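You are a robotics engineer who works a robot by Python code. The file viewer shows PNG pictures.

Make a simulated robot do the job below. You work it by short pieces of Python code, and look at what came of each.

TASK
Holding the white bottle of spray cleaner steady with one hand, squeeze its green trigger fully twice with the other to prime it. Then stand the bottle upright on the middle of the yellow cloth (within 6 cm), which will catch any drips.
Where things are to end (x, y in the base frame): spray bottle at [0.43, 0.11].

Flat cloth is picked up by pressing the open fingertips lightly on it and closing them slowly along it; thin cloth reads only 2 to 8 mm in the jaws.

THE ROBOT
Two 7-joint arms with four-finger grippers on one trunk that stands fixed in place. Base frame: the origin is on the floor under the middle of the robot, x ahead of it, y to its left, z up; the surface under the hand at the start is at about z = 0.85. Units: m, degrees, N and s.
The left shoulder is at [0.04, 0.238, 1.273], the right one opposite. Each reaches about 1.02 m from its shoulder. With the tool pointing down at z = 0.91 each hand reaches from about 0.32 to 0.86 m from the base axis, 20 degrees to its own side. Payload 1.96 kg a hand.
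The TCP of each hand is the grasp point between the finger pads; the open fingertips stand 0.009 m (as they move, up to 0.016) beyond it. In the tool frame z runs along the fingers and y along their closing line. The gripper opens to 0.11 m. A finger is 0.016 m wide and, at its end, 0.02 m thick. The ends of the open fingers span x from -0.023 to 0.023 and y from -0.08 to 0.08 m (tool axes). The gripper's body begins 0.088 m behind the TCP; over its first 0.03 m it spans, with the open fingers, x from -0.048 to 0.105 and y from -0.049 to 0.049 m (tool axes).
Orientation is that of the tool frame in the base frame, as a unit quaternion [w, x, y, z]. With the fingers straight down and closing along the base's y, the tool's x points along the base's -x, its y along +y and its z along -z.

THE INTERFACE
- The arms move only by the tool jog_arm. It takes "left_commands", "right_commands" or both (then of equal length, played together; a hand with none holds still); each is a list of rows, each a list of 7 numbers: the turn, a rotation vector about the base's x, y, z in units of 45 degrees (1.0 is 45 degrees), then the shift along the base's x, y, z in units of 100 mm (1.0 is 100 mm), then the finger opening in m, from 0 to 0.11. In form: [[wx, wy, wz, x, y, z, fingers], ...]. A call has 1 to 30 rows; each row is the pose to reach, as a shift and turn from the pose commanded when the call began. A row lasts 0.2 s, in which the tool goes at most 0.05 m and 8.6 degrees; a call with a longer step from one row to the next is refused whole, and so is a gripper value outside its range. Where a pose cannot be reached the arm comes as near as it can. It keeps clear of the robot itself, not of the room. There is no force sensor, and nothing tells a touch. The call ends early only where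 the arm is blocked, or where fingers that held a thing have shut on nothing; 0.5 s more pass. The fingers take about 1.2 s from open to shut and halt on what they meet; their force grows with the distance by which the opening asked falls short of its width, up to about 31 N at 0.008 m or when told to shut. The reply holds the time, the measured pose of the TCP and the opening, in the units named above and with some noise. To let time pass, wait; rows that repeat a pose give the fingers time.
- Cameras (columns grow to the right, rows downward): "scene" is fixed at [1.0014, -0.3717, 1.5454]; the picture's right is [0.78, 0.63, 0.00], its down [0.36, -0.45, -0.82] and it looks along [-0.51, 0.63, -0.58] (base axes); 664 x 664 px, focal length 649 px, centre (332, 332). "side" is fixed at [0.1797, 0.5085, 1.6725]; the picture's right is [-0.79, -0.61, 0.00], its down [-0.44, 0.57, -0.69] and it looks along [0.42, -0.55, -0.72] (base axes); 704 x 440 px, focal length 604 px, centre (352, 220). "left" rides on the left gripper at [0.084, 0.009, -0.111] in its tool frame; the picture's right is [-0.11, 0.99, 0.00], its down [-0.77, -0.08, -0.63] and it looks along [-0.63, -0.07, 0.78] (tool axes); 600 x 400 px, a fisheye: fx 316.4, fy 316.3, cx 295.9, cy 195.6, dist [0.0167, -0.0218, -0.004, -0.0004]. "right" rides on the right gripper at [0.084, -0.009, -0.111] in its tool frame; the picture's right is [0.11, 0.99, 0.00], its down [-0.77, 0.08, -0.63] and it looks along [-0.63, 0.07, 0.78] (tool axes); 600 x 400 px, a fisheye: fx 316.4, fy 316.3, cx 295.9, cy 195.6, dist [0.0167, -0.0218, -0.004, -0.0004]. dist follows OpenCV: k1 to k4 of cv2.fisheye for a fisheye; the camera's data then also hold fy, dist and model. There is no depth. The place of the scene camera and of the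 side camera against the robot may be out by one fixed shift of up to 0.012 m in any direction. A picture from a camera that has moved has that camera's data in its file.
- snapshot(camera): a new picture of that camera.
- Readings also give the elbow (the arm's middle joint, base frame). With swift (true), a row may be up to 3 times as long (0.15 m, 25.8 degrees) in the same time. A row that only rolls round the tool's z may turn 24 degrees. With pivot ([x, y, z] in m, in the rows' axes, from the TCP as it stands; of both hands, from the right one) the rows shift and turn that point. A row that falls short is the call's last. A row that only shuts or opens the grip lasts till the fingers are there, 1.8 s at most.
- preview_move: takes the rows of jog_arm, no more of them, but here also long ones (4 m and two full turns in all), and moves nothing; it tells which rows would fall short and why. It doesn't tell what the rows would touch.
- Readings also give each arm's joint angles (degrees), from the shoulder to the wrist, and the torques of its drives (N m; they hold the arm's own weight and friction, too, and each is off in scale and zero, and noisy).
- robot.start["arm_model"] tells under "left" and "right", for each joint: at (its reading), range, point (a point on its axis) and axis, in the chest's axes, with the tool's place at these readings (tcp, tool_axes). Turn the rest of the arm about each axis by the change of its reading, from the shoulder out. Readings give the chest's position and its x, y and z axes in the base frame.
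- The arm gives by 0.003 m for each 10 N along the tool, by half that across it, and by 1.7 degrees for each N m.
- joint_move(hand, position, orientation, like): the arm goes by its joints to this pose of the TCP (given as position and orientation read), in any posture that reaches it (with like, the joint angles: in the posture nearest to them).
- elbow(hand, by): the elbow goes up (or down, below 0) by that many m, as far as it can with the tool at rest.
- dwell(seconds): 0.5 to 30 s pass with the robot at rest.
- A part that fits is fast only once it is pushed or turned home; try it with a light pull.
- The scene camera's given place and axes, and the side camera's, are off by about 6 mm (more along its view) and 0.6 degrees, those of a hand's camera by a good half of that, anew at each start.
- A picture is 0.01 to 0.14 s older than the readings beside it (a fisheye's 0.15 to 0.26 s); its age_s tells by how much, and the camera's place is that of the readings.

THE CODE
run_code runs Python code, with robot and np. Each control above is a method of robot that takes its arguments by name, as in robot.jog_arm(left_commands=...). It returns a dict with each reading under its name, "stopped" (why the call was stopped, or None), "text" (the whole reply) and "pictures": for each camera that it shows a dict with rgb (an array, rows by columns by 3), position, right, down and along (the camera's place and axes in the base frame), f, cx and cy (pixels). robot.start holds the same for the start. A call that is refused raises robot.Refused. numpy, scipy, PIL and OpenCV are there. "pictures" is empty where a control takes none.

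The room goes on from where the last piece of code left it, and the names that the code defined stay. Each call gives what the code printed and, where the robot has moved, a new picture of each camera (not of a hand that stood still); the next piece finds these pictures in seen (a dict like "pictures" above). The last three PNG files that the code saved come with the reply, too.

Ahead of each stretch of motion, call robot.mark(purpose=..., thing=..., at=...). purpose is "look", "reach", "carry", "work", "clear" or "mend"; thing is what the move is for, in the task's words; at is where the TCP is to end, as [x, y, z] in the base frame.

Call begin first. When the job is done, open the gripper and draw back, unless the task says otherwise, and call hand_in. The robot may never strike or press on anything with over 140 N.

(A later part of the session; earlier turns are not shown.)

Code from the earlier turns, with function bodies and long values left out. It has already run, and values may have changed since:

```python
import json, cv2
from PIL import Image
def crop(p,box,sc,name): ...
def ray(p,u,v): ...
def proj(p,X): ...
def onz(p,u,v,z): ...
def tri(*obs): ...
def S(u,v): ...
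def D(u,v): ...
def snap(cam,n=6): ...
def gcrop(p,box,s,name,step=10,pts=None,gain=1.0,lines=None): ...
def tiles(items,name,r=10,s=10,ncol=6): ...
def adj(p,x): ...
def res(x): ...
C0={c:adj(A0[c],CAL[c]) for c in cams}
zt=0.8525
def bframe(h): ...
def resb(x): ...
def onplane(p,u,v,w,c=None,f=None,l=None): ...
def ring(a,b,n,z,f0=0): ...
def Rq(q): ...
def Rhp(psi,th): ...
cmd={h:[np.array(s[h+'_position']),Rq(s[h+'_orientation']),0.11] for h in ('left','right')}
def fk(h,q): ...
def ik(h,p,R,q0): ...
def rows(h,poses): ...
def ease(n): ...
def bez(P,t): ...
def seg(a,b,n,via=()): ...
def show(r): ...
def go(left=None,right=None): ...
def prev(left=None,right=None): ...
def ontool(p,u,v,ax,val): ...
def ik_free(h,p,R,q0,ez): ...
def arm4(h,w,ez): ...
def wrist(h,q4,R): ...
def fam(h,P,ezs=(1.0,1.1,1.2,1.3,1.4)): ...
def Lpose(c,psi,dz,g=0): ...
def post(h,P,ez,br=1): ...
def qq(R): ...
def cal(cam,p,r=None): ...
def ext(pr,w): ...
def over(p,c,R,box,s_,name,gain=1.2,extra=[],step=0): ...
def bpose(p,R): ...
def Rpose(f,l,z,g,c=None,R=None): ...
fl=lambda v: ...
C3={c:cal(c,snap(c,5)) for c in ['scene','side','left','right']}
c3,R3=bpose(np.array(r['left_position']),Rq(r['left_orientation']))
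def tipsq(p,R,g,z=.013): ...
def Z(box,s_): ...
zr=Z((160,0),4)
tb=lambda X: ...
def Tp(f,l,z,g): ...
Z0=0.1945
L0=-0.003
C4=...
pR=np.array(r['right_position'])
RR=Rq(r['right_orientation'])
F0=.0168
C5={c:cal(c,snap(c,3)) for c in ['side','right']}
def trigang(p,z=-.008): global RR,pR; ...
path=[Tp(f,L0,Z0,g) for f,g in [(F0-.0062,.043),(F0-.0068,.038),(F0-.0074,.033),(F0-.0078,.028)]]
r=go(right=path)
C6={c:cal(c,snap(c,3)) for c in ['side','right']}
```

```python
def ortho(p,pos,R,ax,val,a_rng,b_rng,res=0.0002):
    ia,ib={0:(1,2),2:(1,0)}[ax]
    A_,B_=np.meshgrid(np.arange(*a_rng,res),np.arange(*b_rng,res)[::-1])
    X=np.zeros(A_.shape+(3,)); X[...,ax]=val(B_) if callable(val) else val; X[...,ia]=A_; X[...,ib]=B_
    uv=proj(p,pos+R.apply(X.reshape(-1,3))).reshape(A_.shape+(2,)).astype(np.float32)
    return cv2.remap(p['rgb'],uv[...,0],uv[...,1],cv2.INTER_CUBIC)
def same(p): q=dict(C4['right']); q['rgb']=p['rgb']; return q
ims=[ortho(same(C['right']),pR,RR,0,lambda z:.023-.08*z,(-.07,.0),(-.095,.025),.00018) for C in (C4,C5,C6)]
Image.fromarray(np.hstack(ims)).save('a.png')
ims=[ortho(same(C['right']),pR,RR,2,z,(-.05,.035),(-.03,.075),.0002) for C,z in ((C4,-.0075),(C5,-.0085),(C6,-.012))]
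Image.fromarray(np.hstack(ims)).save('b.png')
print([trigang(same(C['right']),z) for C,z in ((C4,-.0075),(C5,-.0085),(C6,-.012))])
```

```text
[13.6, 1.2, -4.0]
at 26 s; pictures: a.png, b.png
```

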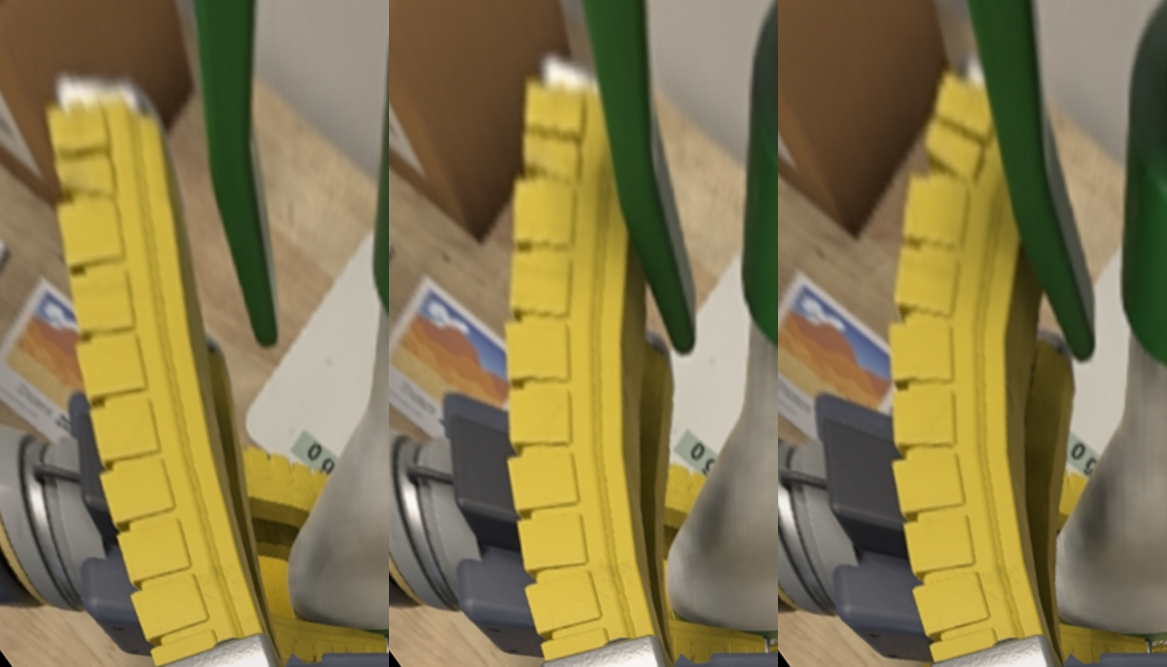

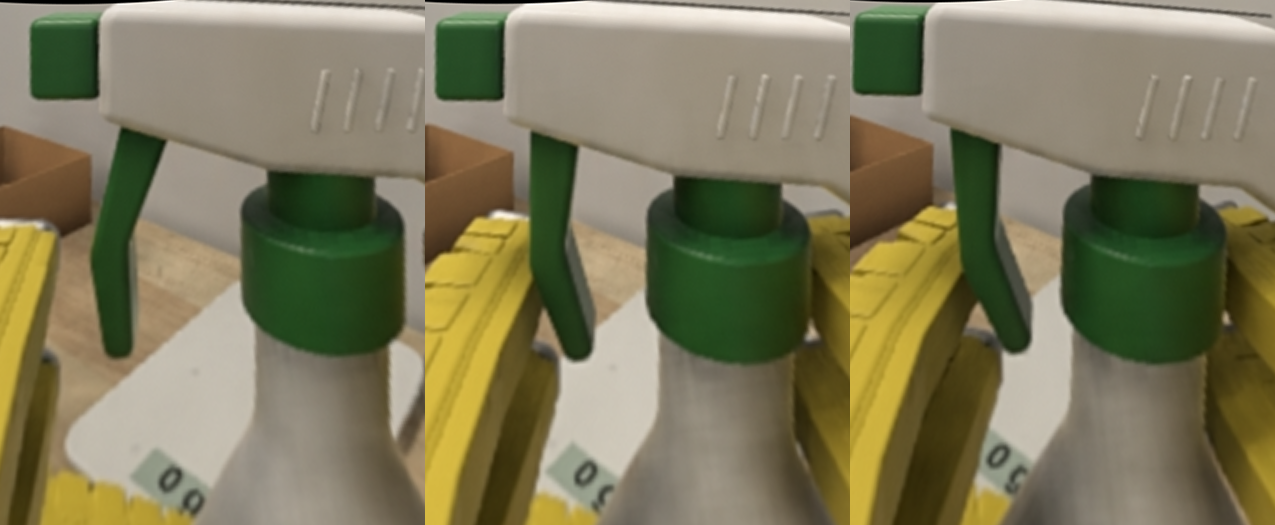

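```python
rel=lambda f0:[Tp(f,L0,Z0,g) for f,g in [(f0,.05),(f0+(F0-f0)*.2,.058),(f0+(F0-f0)*.6,.066),(F0,.073)]]
path=rel(F0-.007)
robot.mark(purpose='work',thing='green trigger',at=fl(path[-1][0]))
r=go(right=path)
C7={c:cal(c,snap(c,2)) for c in ['right']}
ang=trigang(same(C7['right'])); print('released angle',ang)
if ang>11.5 and r['stopped'] is None:
    path=[Tp(f,L0,Z0,g) for f,g in [(F0,.065),(F0-.0003,.058),(F0-.0015,.051),(F0-.003,.044),(F0-.0047,.036),(F0-.0058,.028)]]
    robot.mark(purpose='work',thing='green trigger',at=fl(path[-1][0]))
    r=go(right=path)
    C8={c:cal(c,snap(c,3)) for c in ['right']}
    print('angle',trigang(same(C8['right']),-.012))
    ims=[ortho(same(C['right']),pR,RR,2,z,(-.05,.035),(-.03,.075),.0002) for C,z in ((C6,-.012),(C7,-.0085),(C8,-.012))]
    Image.fromarray(np.hstack(ims)).save('b.png')
```

```text
t 26.9 stopped None
left [0.5208, 0.116, 0.9636] [0.543, 0.199, 0.805, -0.135] 0.0529 [62.8, 49.1, -102.7, 135.6, 3.7, -73.4, 109.5] [23.82, 4.23, 11.3, 7.54, -2.46, -0.64, 0.1] [0.3158, 0.5491, 1.1247]
right [0.5172, 0.1204, 1.0854] [-0.363, 0.606, 0.363, 0.607] 0.0739 [78.4, 26.9, -108.9, 122.7, -26.9, -47.4, -55.8] [24.17, -0.5, 10.25, 4.95, -0.9, -0.7, 0.07] [0.4406, -0.4099, 1.1808]
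released angle 15.5
t 29.3 stopped None
left [0.5192, 0.1147, 0.9644] [0.543, 0.203, 0.805, -0.131] 0.0536 [63.0, 48.9, -102.8, 135.9, 4.6, -74.2, 109.0] [24.78, 5.59, 12.21, 6.01, -2.28, -0.87, 0.55] [0.3172, 0.5487, 1.1223]
right [0.5227, 0.1185, 1.086] [-0.359, 0.605, 0.366, 0.61] 0.0501 [78.6, 27.0, -108.9, 122.0, -27.5, -46.6, -55.9] [23.48, -0.44, 10.31, 5.86, -0.86, -0.09, 0.42] [0.4374, -0.4114, 1.1826]
angle -3.8
at 29 s; pictures: scene, right, side, b.png
```

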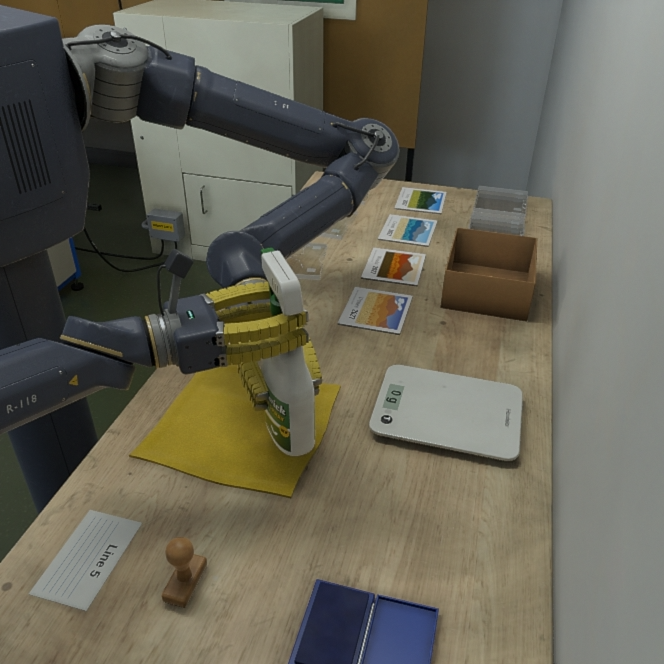

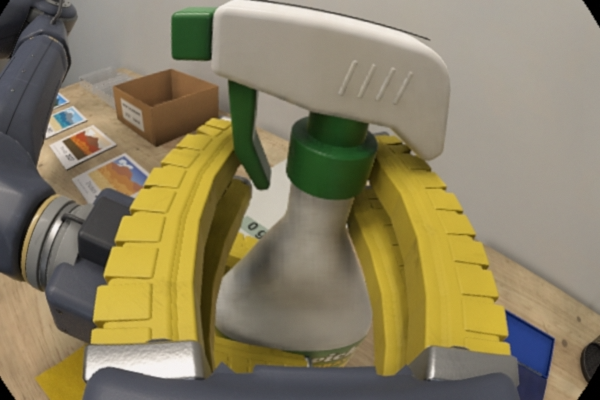

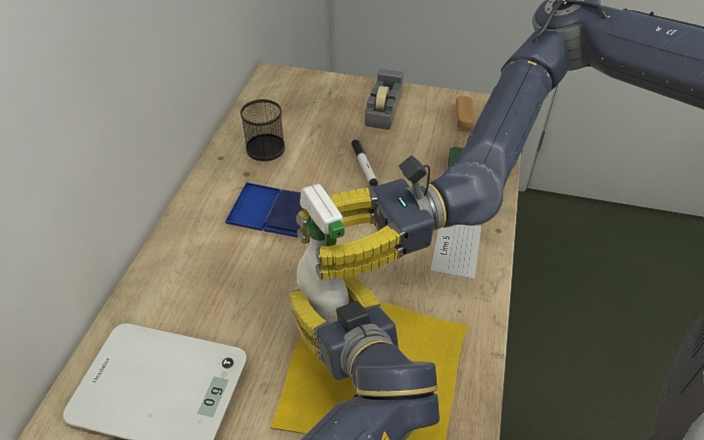

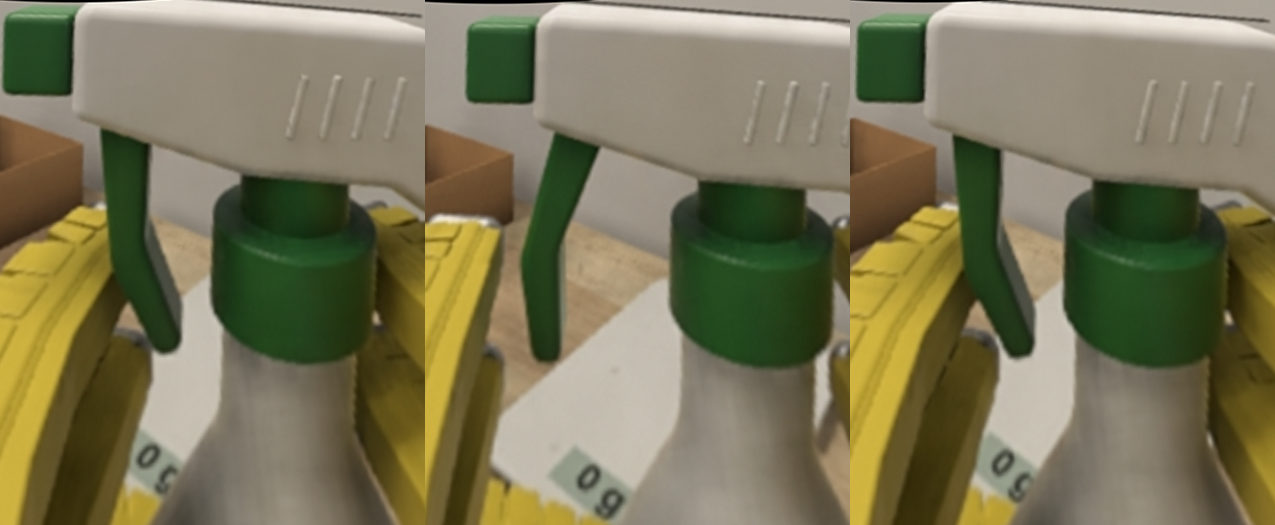

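```python
path=[Tp(f,L0,Z0,g) for f,g in [(F0-.0055,.052),(F0-.0045,.063),(F0-.0025,.074),(F0-.001,.082),(F0-.0008,.085)]]
a=path[-1]; END=[np.array([.495,-.075,1.115]),a[1],.10]
path+=seg(a,END,11,via=[a[0]+R3[:,1]*.11])
txt=robot.preview_move(right_commands=rows('right',path))['text']; print(txt)
if 'every row is in reach' in txt:
    robot.mark(purpose='clear',thing='green trigger',at=fl(END[0]))
    r=go(right=path)
    C9={c:cal(c,snap(c,4)) for c in ['scene','side','left','right']}
    c9,R9=bpose(np.array(r['left_position']),Rq(r['left_orientation']))
    over(C9['right'],c9,R9,(100,0,400,260),4,'a.png',1.1,step=20)
    over(C9['scene'],c9,R9,(230,235,340,470),5,'b.png',1.3)
    over(C9['side'],c9,R9,(275,165,395,335),6,'c.png',1.1)
```

```text
every row is in reach
t 33.8 stopped None
left [0.5197, 0.1147, 0.964] [0.541, 0.198, 0.806, -0.135] 0.0529 [62.9, 49.1, -102.6, 135.7, 4.2, -73.3, 109.4] [22.84, 4.37, 11.41, 7.61, -2.43, -0.64, 0.1] [0.3141, 0.5539, 1.1223]
right [0.4963, -0.0741, 1.1155] [-0.364, 0.606, 0.364, 0.606] 0.1003 [79.5, 57.3, -107.4, 133.3, -53.8, -26.7, -43.0] [17.24, 1.71, 9.71, 5.14, -0.46, -0.81, 0.01] [0.298, -0.5936, 1.2141]
at 34 s; pictures: scene, right, side, a.png, b.png, c.png
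```

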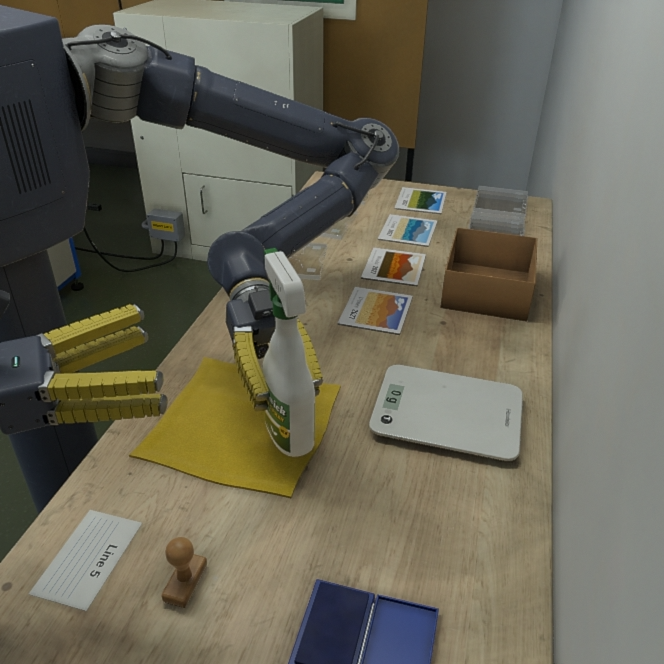

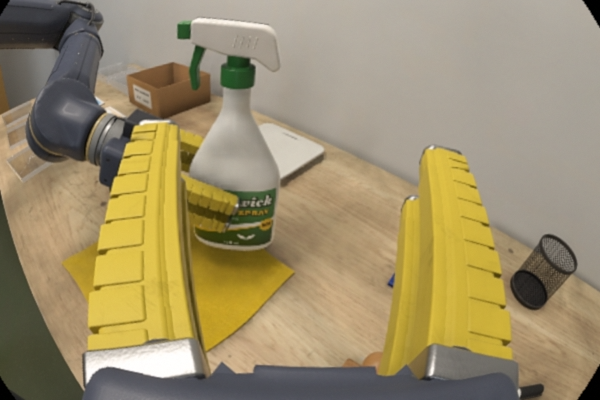

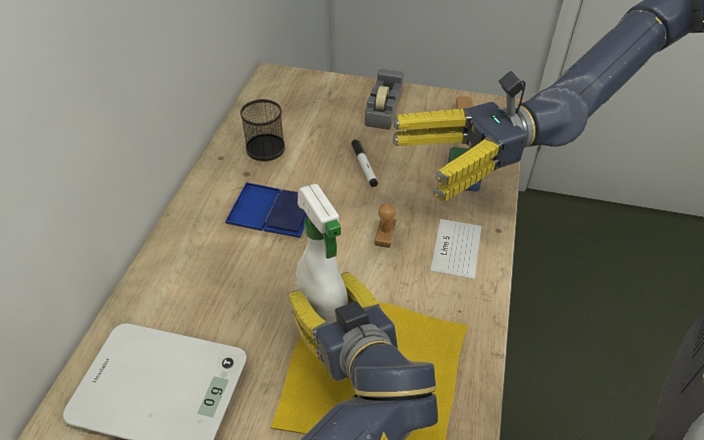

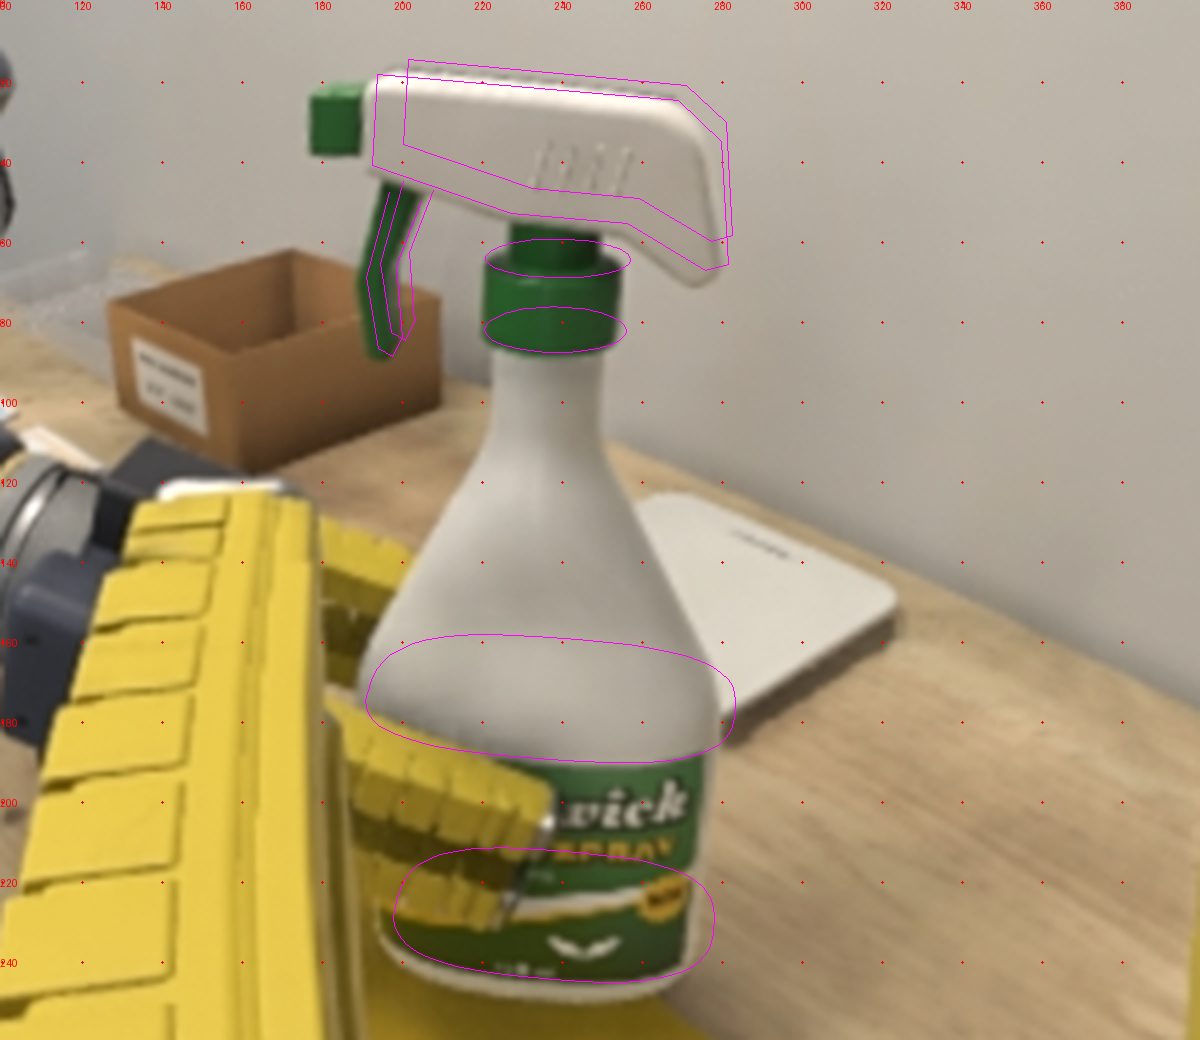

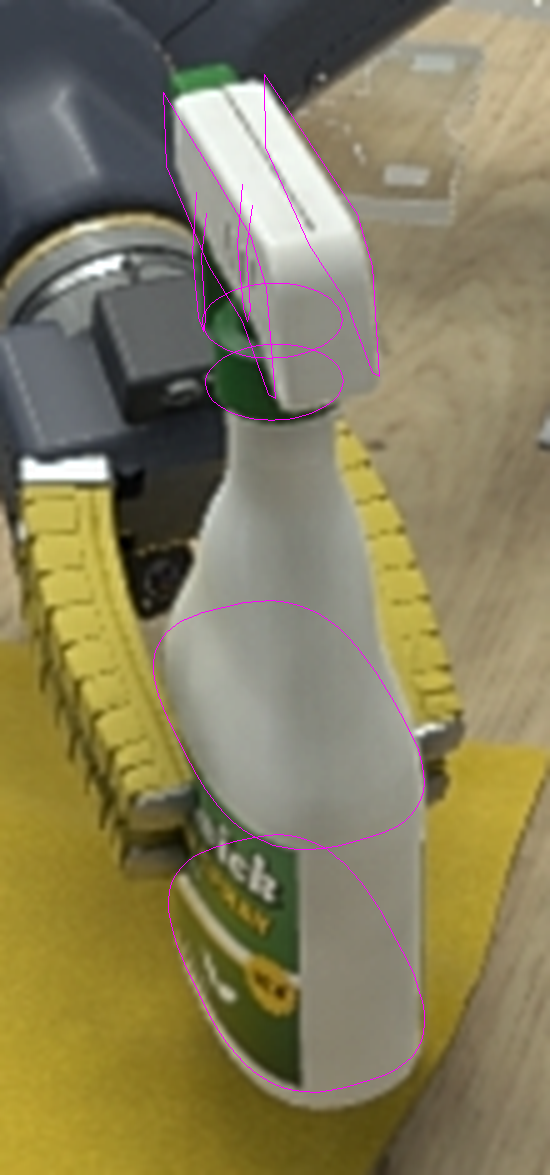

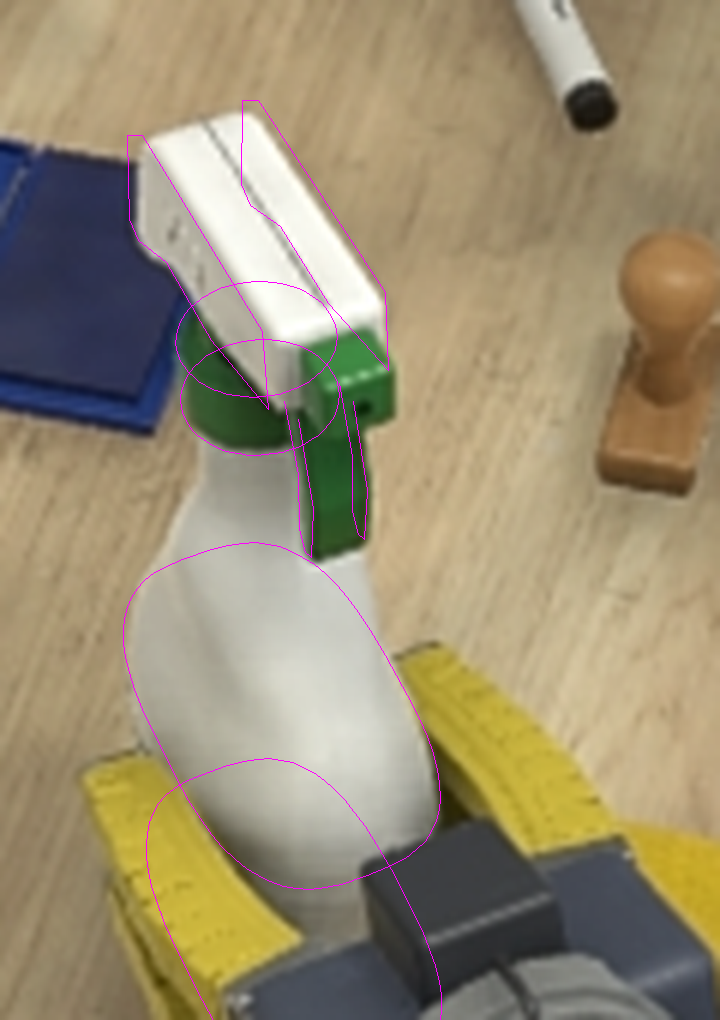

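```python
PSI=-55
PL=Lpose((.43,.11),PSI,.0025,0.04); PL[1]=Rhp(PSI,21.5)
a=cmd['left']; UP=[PL[0]+[0,0,.012],PL[1],.04]
path=seg(a,UP,9,via=[PL[0]+[0,0,.042]])+[[PL[0]+[0,0,d],PL[1],.04] for d in (.007,.003,0)]
fP=bframe(np.radians(180+PSI))[0]
OUT=[PL[0]+.14*fP+[0.015,0.01,.02],Rhp(PSI-3,21.5),.105]
txt=robot.preview_move(left_commands=rows('left',path+[OUT]))['text']; print(txt)
if 'every row is in reach' in txt:
    robot.mark(purpose='carry',thing='white bottle of spray cleaner',at=fl(PL[0]))
    r=go(left=path)
    C10={c:cal(c,snap(c,3)) for c in ['scene','side','right']}
    c9,R9=bpose(np.array(r['left_position']),Rq(r['left_orientation'])); print(c9,R9)
    over(C10['right'],c9,R9,(60,0,300,300),3,'a.png',1.1)
    over(C10['scene'],c9,R9,(160,235,300,470),5,'b.png',1.3)
```

```text
every row is in reach
t 36.5 stopped None
left [0.4235, 0.1198, 0.9302] [0.501, 0.38, 0.734, -0.257] 0.0532 [62.5, 60.1, -111.6, 135.3, -25.7, -33.9, 99.6] [16.72, 7.1, 7.68, 6.92, -0.8, -0.02, 0.11] [0.2512, 0.6094, 1.1481]
right [0.4961, -0.074, 1.1155] [-0.363, 0.607, 0.363, 0.607] 0.1003 [79.4, 57.3, -107.4, 133.3, -53.8, -26.8, -43.0] [17.84, 2.34, 9.71, 4.86, -0.63, -0.74, 0.09] [0.298, -0.5936, 1.2141]
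[0.4308 0.1105 0.8564] [[-0.5753 -0.8179 -0.009 ]
 [ 0.8179 -0.5754  0.0038]
 [-0.0083 -0.0052  1.    ]]
at 36 s; pictures: scene, right, left, side, a.png, b.png
```

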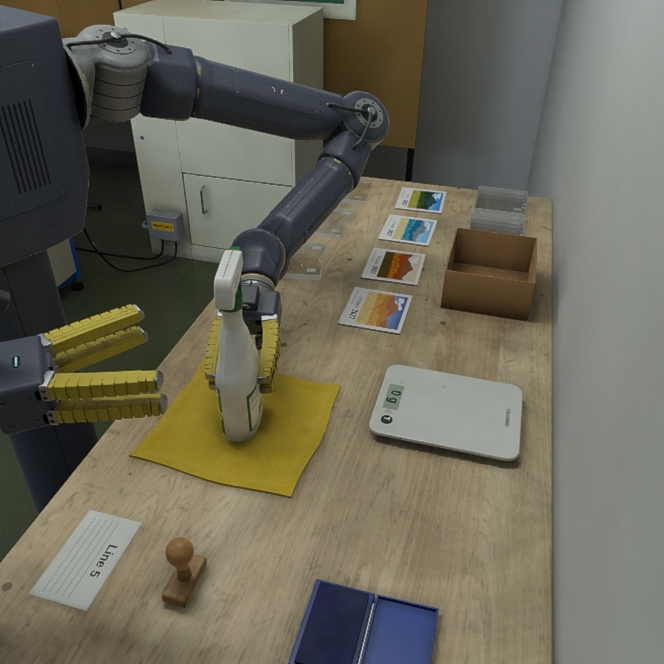

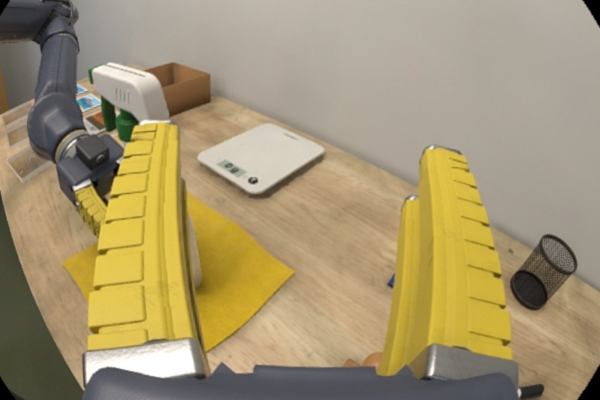

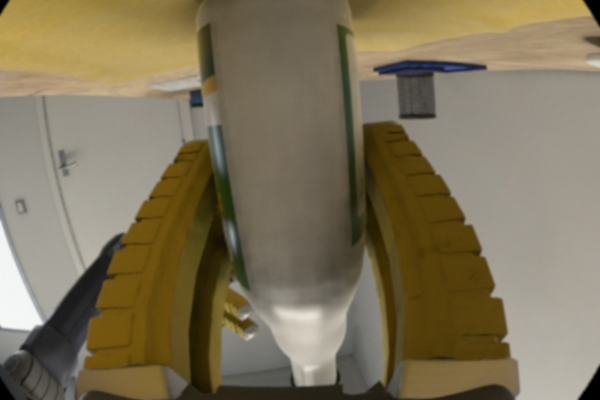

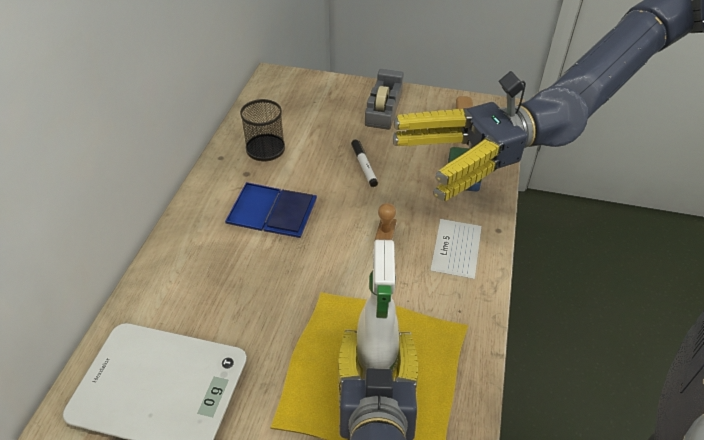

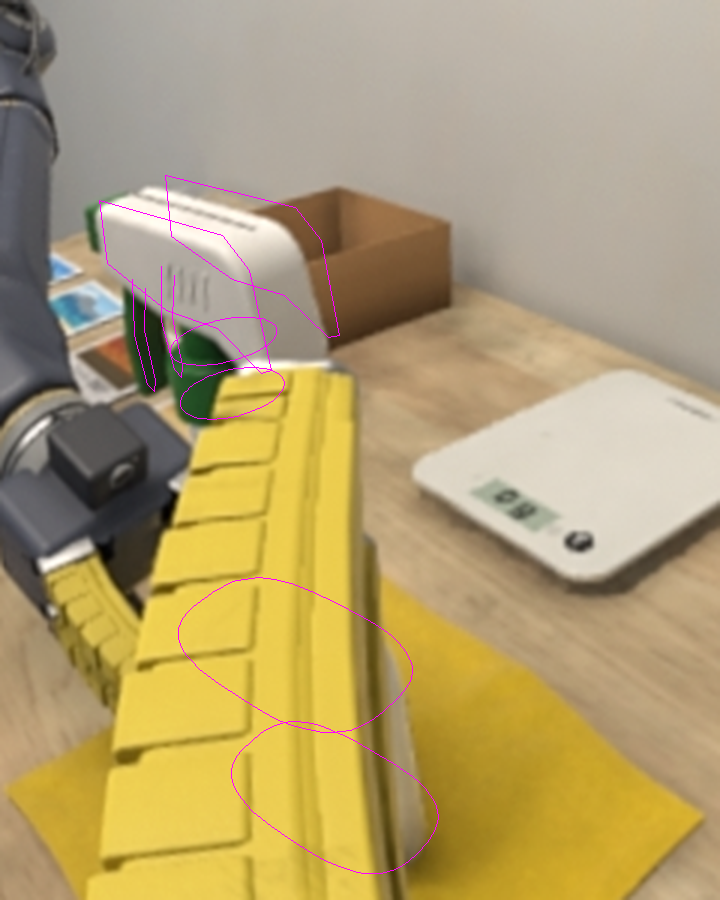

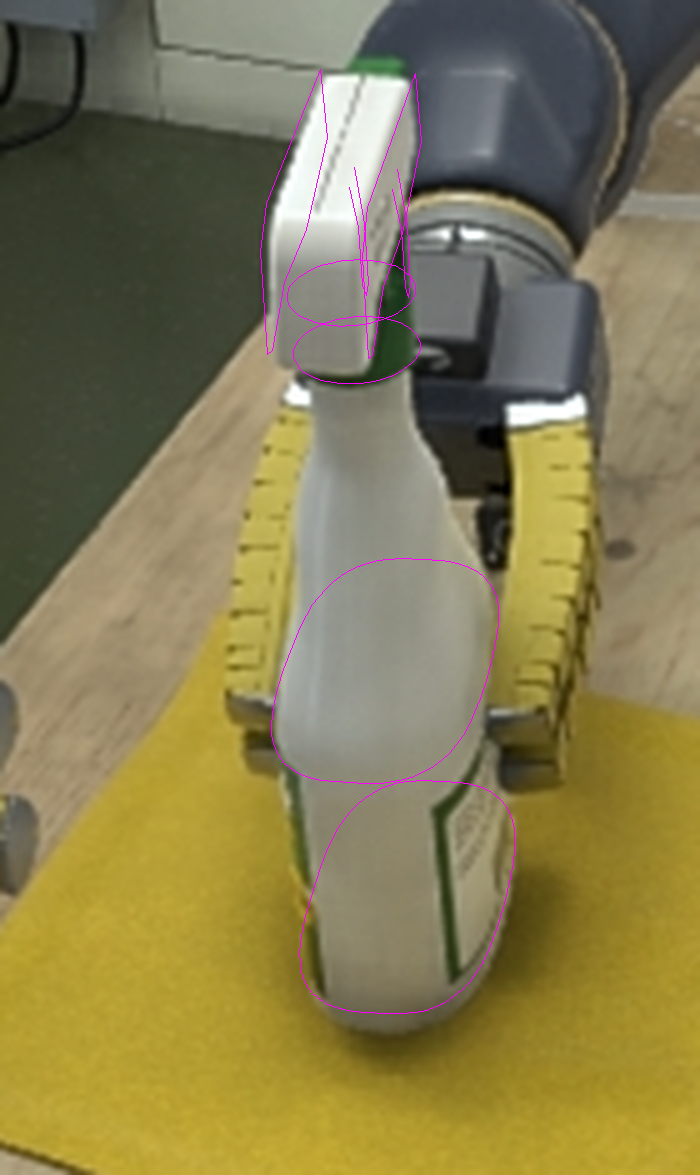

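```python
a=[PL[0],PL[1],.105]
path=[[PL[0],PL[1],g] for g in (.058,.072,.09,.105)]+seg(a,OUT,10,via=[PL[0]+.08*fP+[0,0,.012]])
txt=robot.preview_move(left_commands=rows('left',path))['text']; print(txt)
if 'every row is in reach' in txt:
    path=path[3:]
    robot.mark(purpose='clear',thing='white bottle of spray cleaner',at=fl(OUT[0]))
    r=go(left=path)
    C11={c:cal(c,snap(c,3)) for c in ['scene','side']}
    f_,l_=bframe(np.radians(180+PSI)); Rf=np.stack([f_,l_,[0,0,1]],1); cf=np.array([.43,.11,zt+.003])
    over(C11['scene'],cf,Rf,(120,225,350,505),4,'a.png',1.3)
    over(C11['side'],cf,Rf,(260,225,480,440),4,'b.png',1.1)
```

```text
every row is in reach
t 39.9 stopped None
left [0.3575, 0.244, 0.9476] [0.492, 0.398, 0.724, -0.274] 0.1051 [40.5, 83.6, -90.4, 136.1, -90.3, -9.8, 144.5] [8.15, 16.19, 5.32, 5.63, 0.1, -0.73, 0.05] [0.0948, 0.6731, 1.2102]
right [0.4962, -0.074, 1.1155] [-0.364, 0.606, 0.364, 0.606] 0.1003 [79.4, 57.3, -107.3, 133.3, -53.8, -26.7, -43.0] [18.28, 2.04, 9.27, 4.11, -0.5, -0.82, 0.11] [0.298, -0.5936, 1.2141]
at 40 s; pictures: scene, right, left, side, a.png, b.png
```

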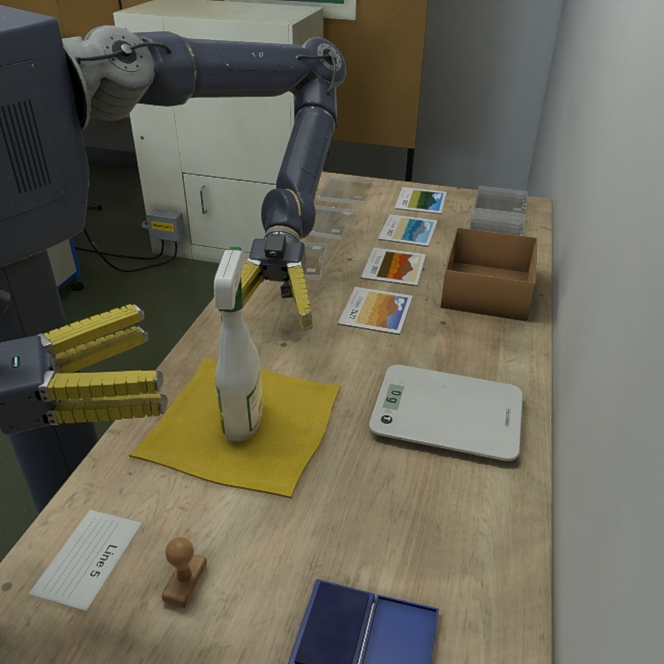

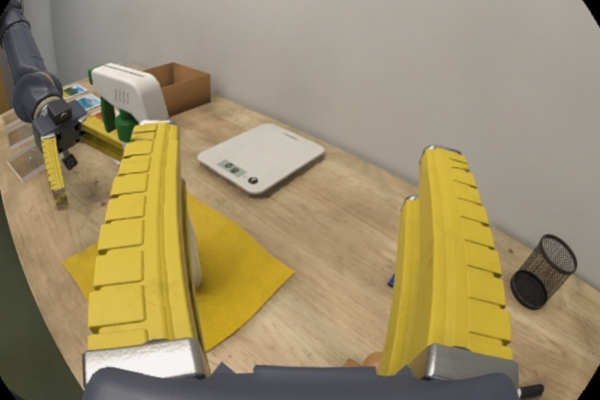

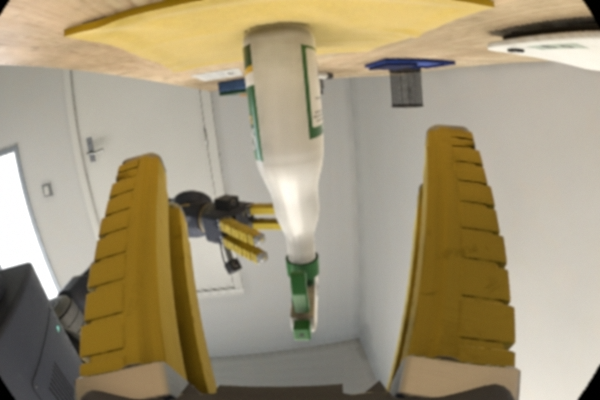

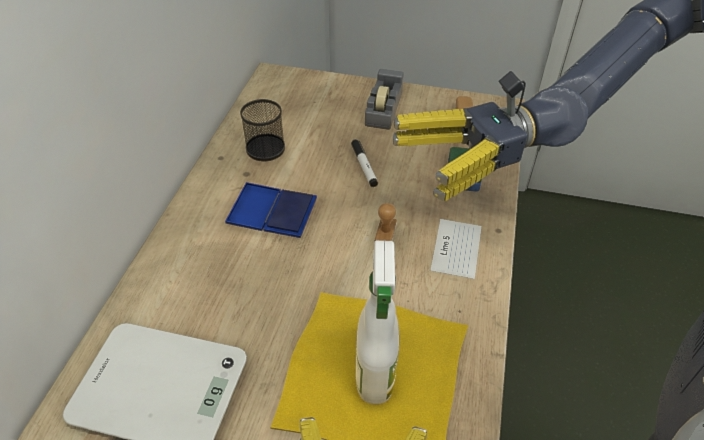

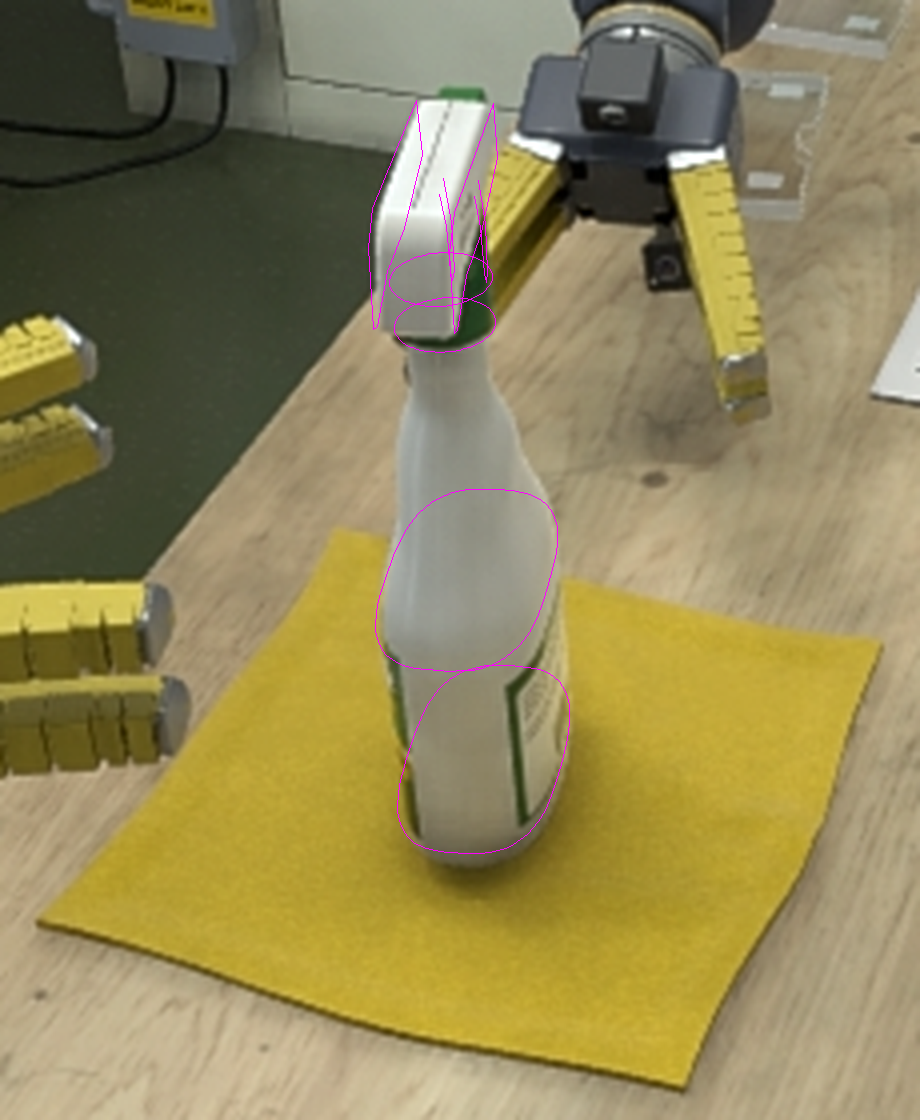

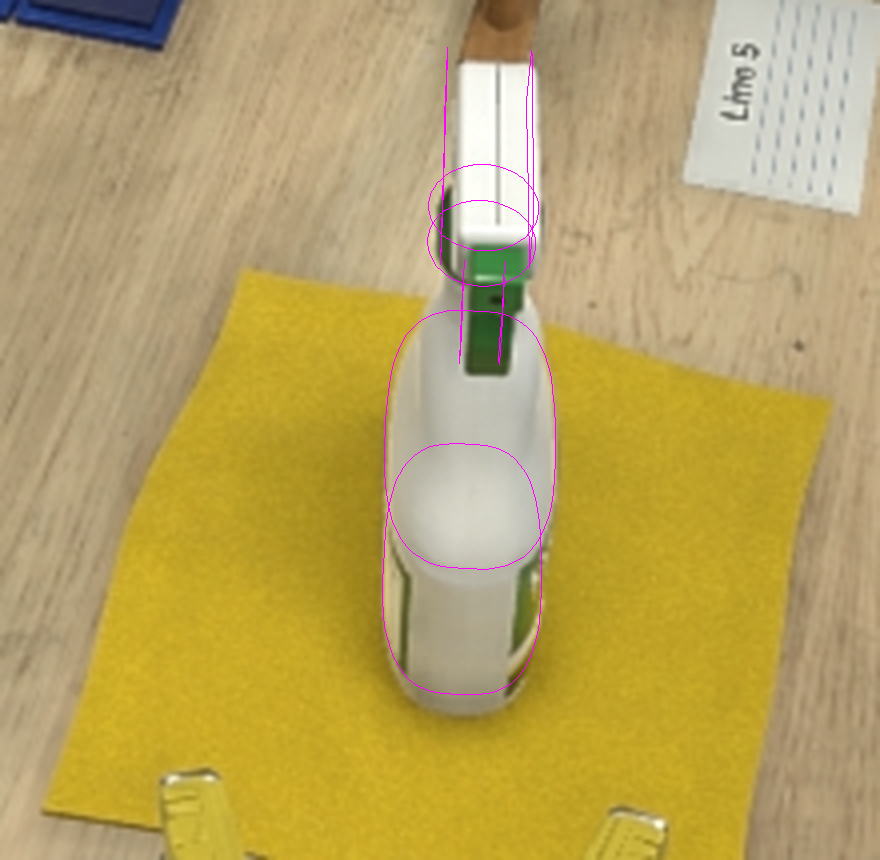

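```python
box=(215,280,345,390)
Image.fromarray(np.hstack([np.array(Image.fromarray(np.clip(C['scene']['rgb']*1.3,0,255).astype(np.uint8)).crop(box).resize((520,440),Image.BICUBIC)) for C in (C0,C10,C11)])).save('a.png')
a_=C0['scene']['rgb'].astype(float); b_=C11['scene']['rgb'].astype(float)
Image.fromarray(np.clip(128+3*(b_*np.median(a_[500:,:400]/np.maximum(b_[500:,:400],1))-a_),0,255).astype(np.uint8)).save('b.png')
print(onz(C11['scene'],289,331,zt))
```

```text
[0.3232 0.3339 0.8525]
at 40 s; pictures: a.png, b.png
```

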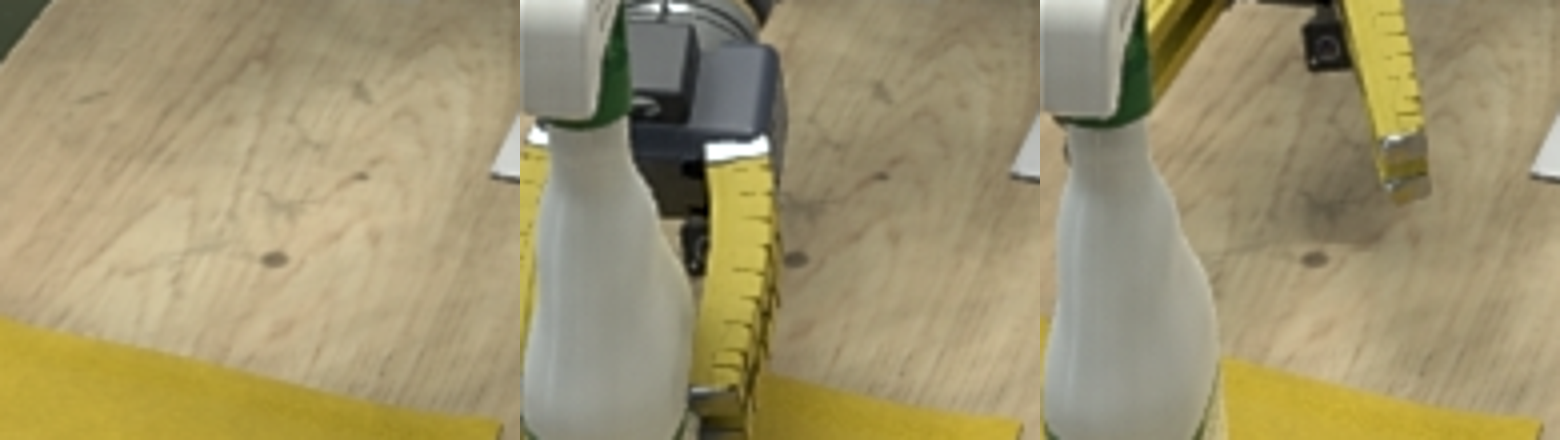

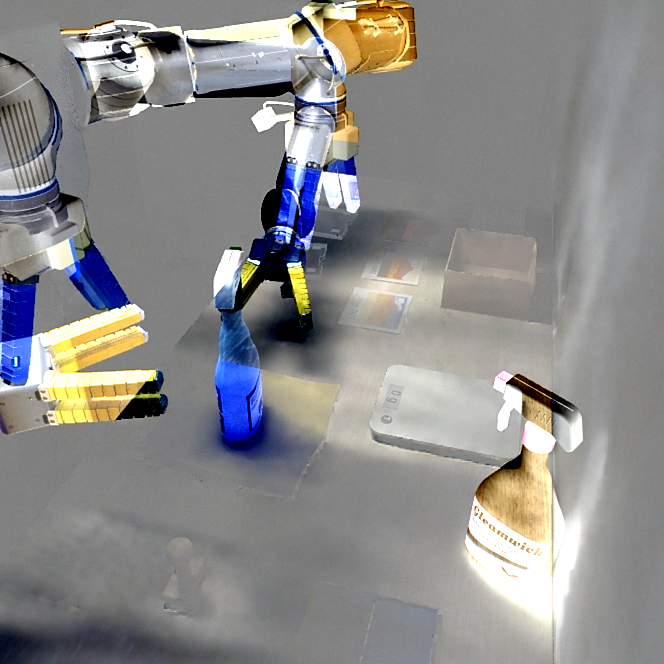

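Request:
hand_in()

```text
Handed in.
```

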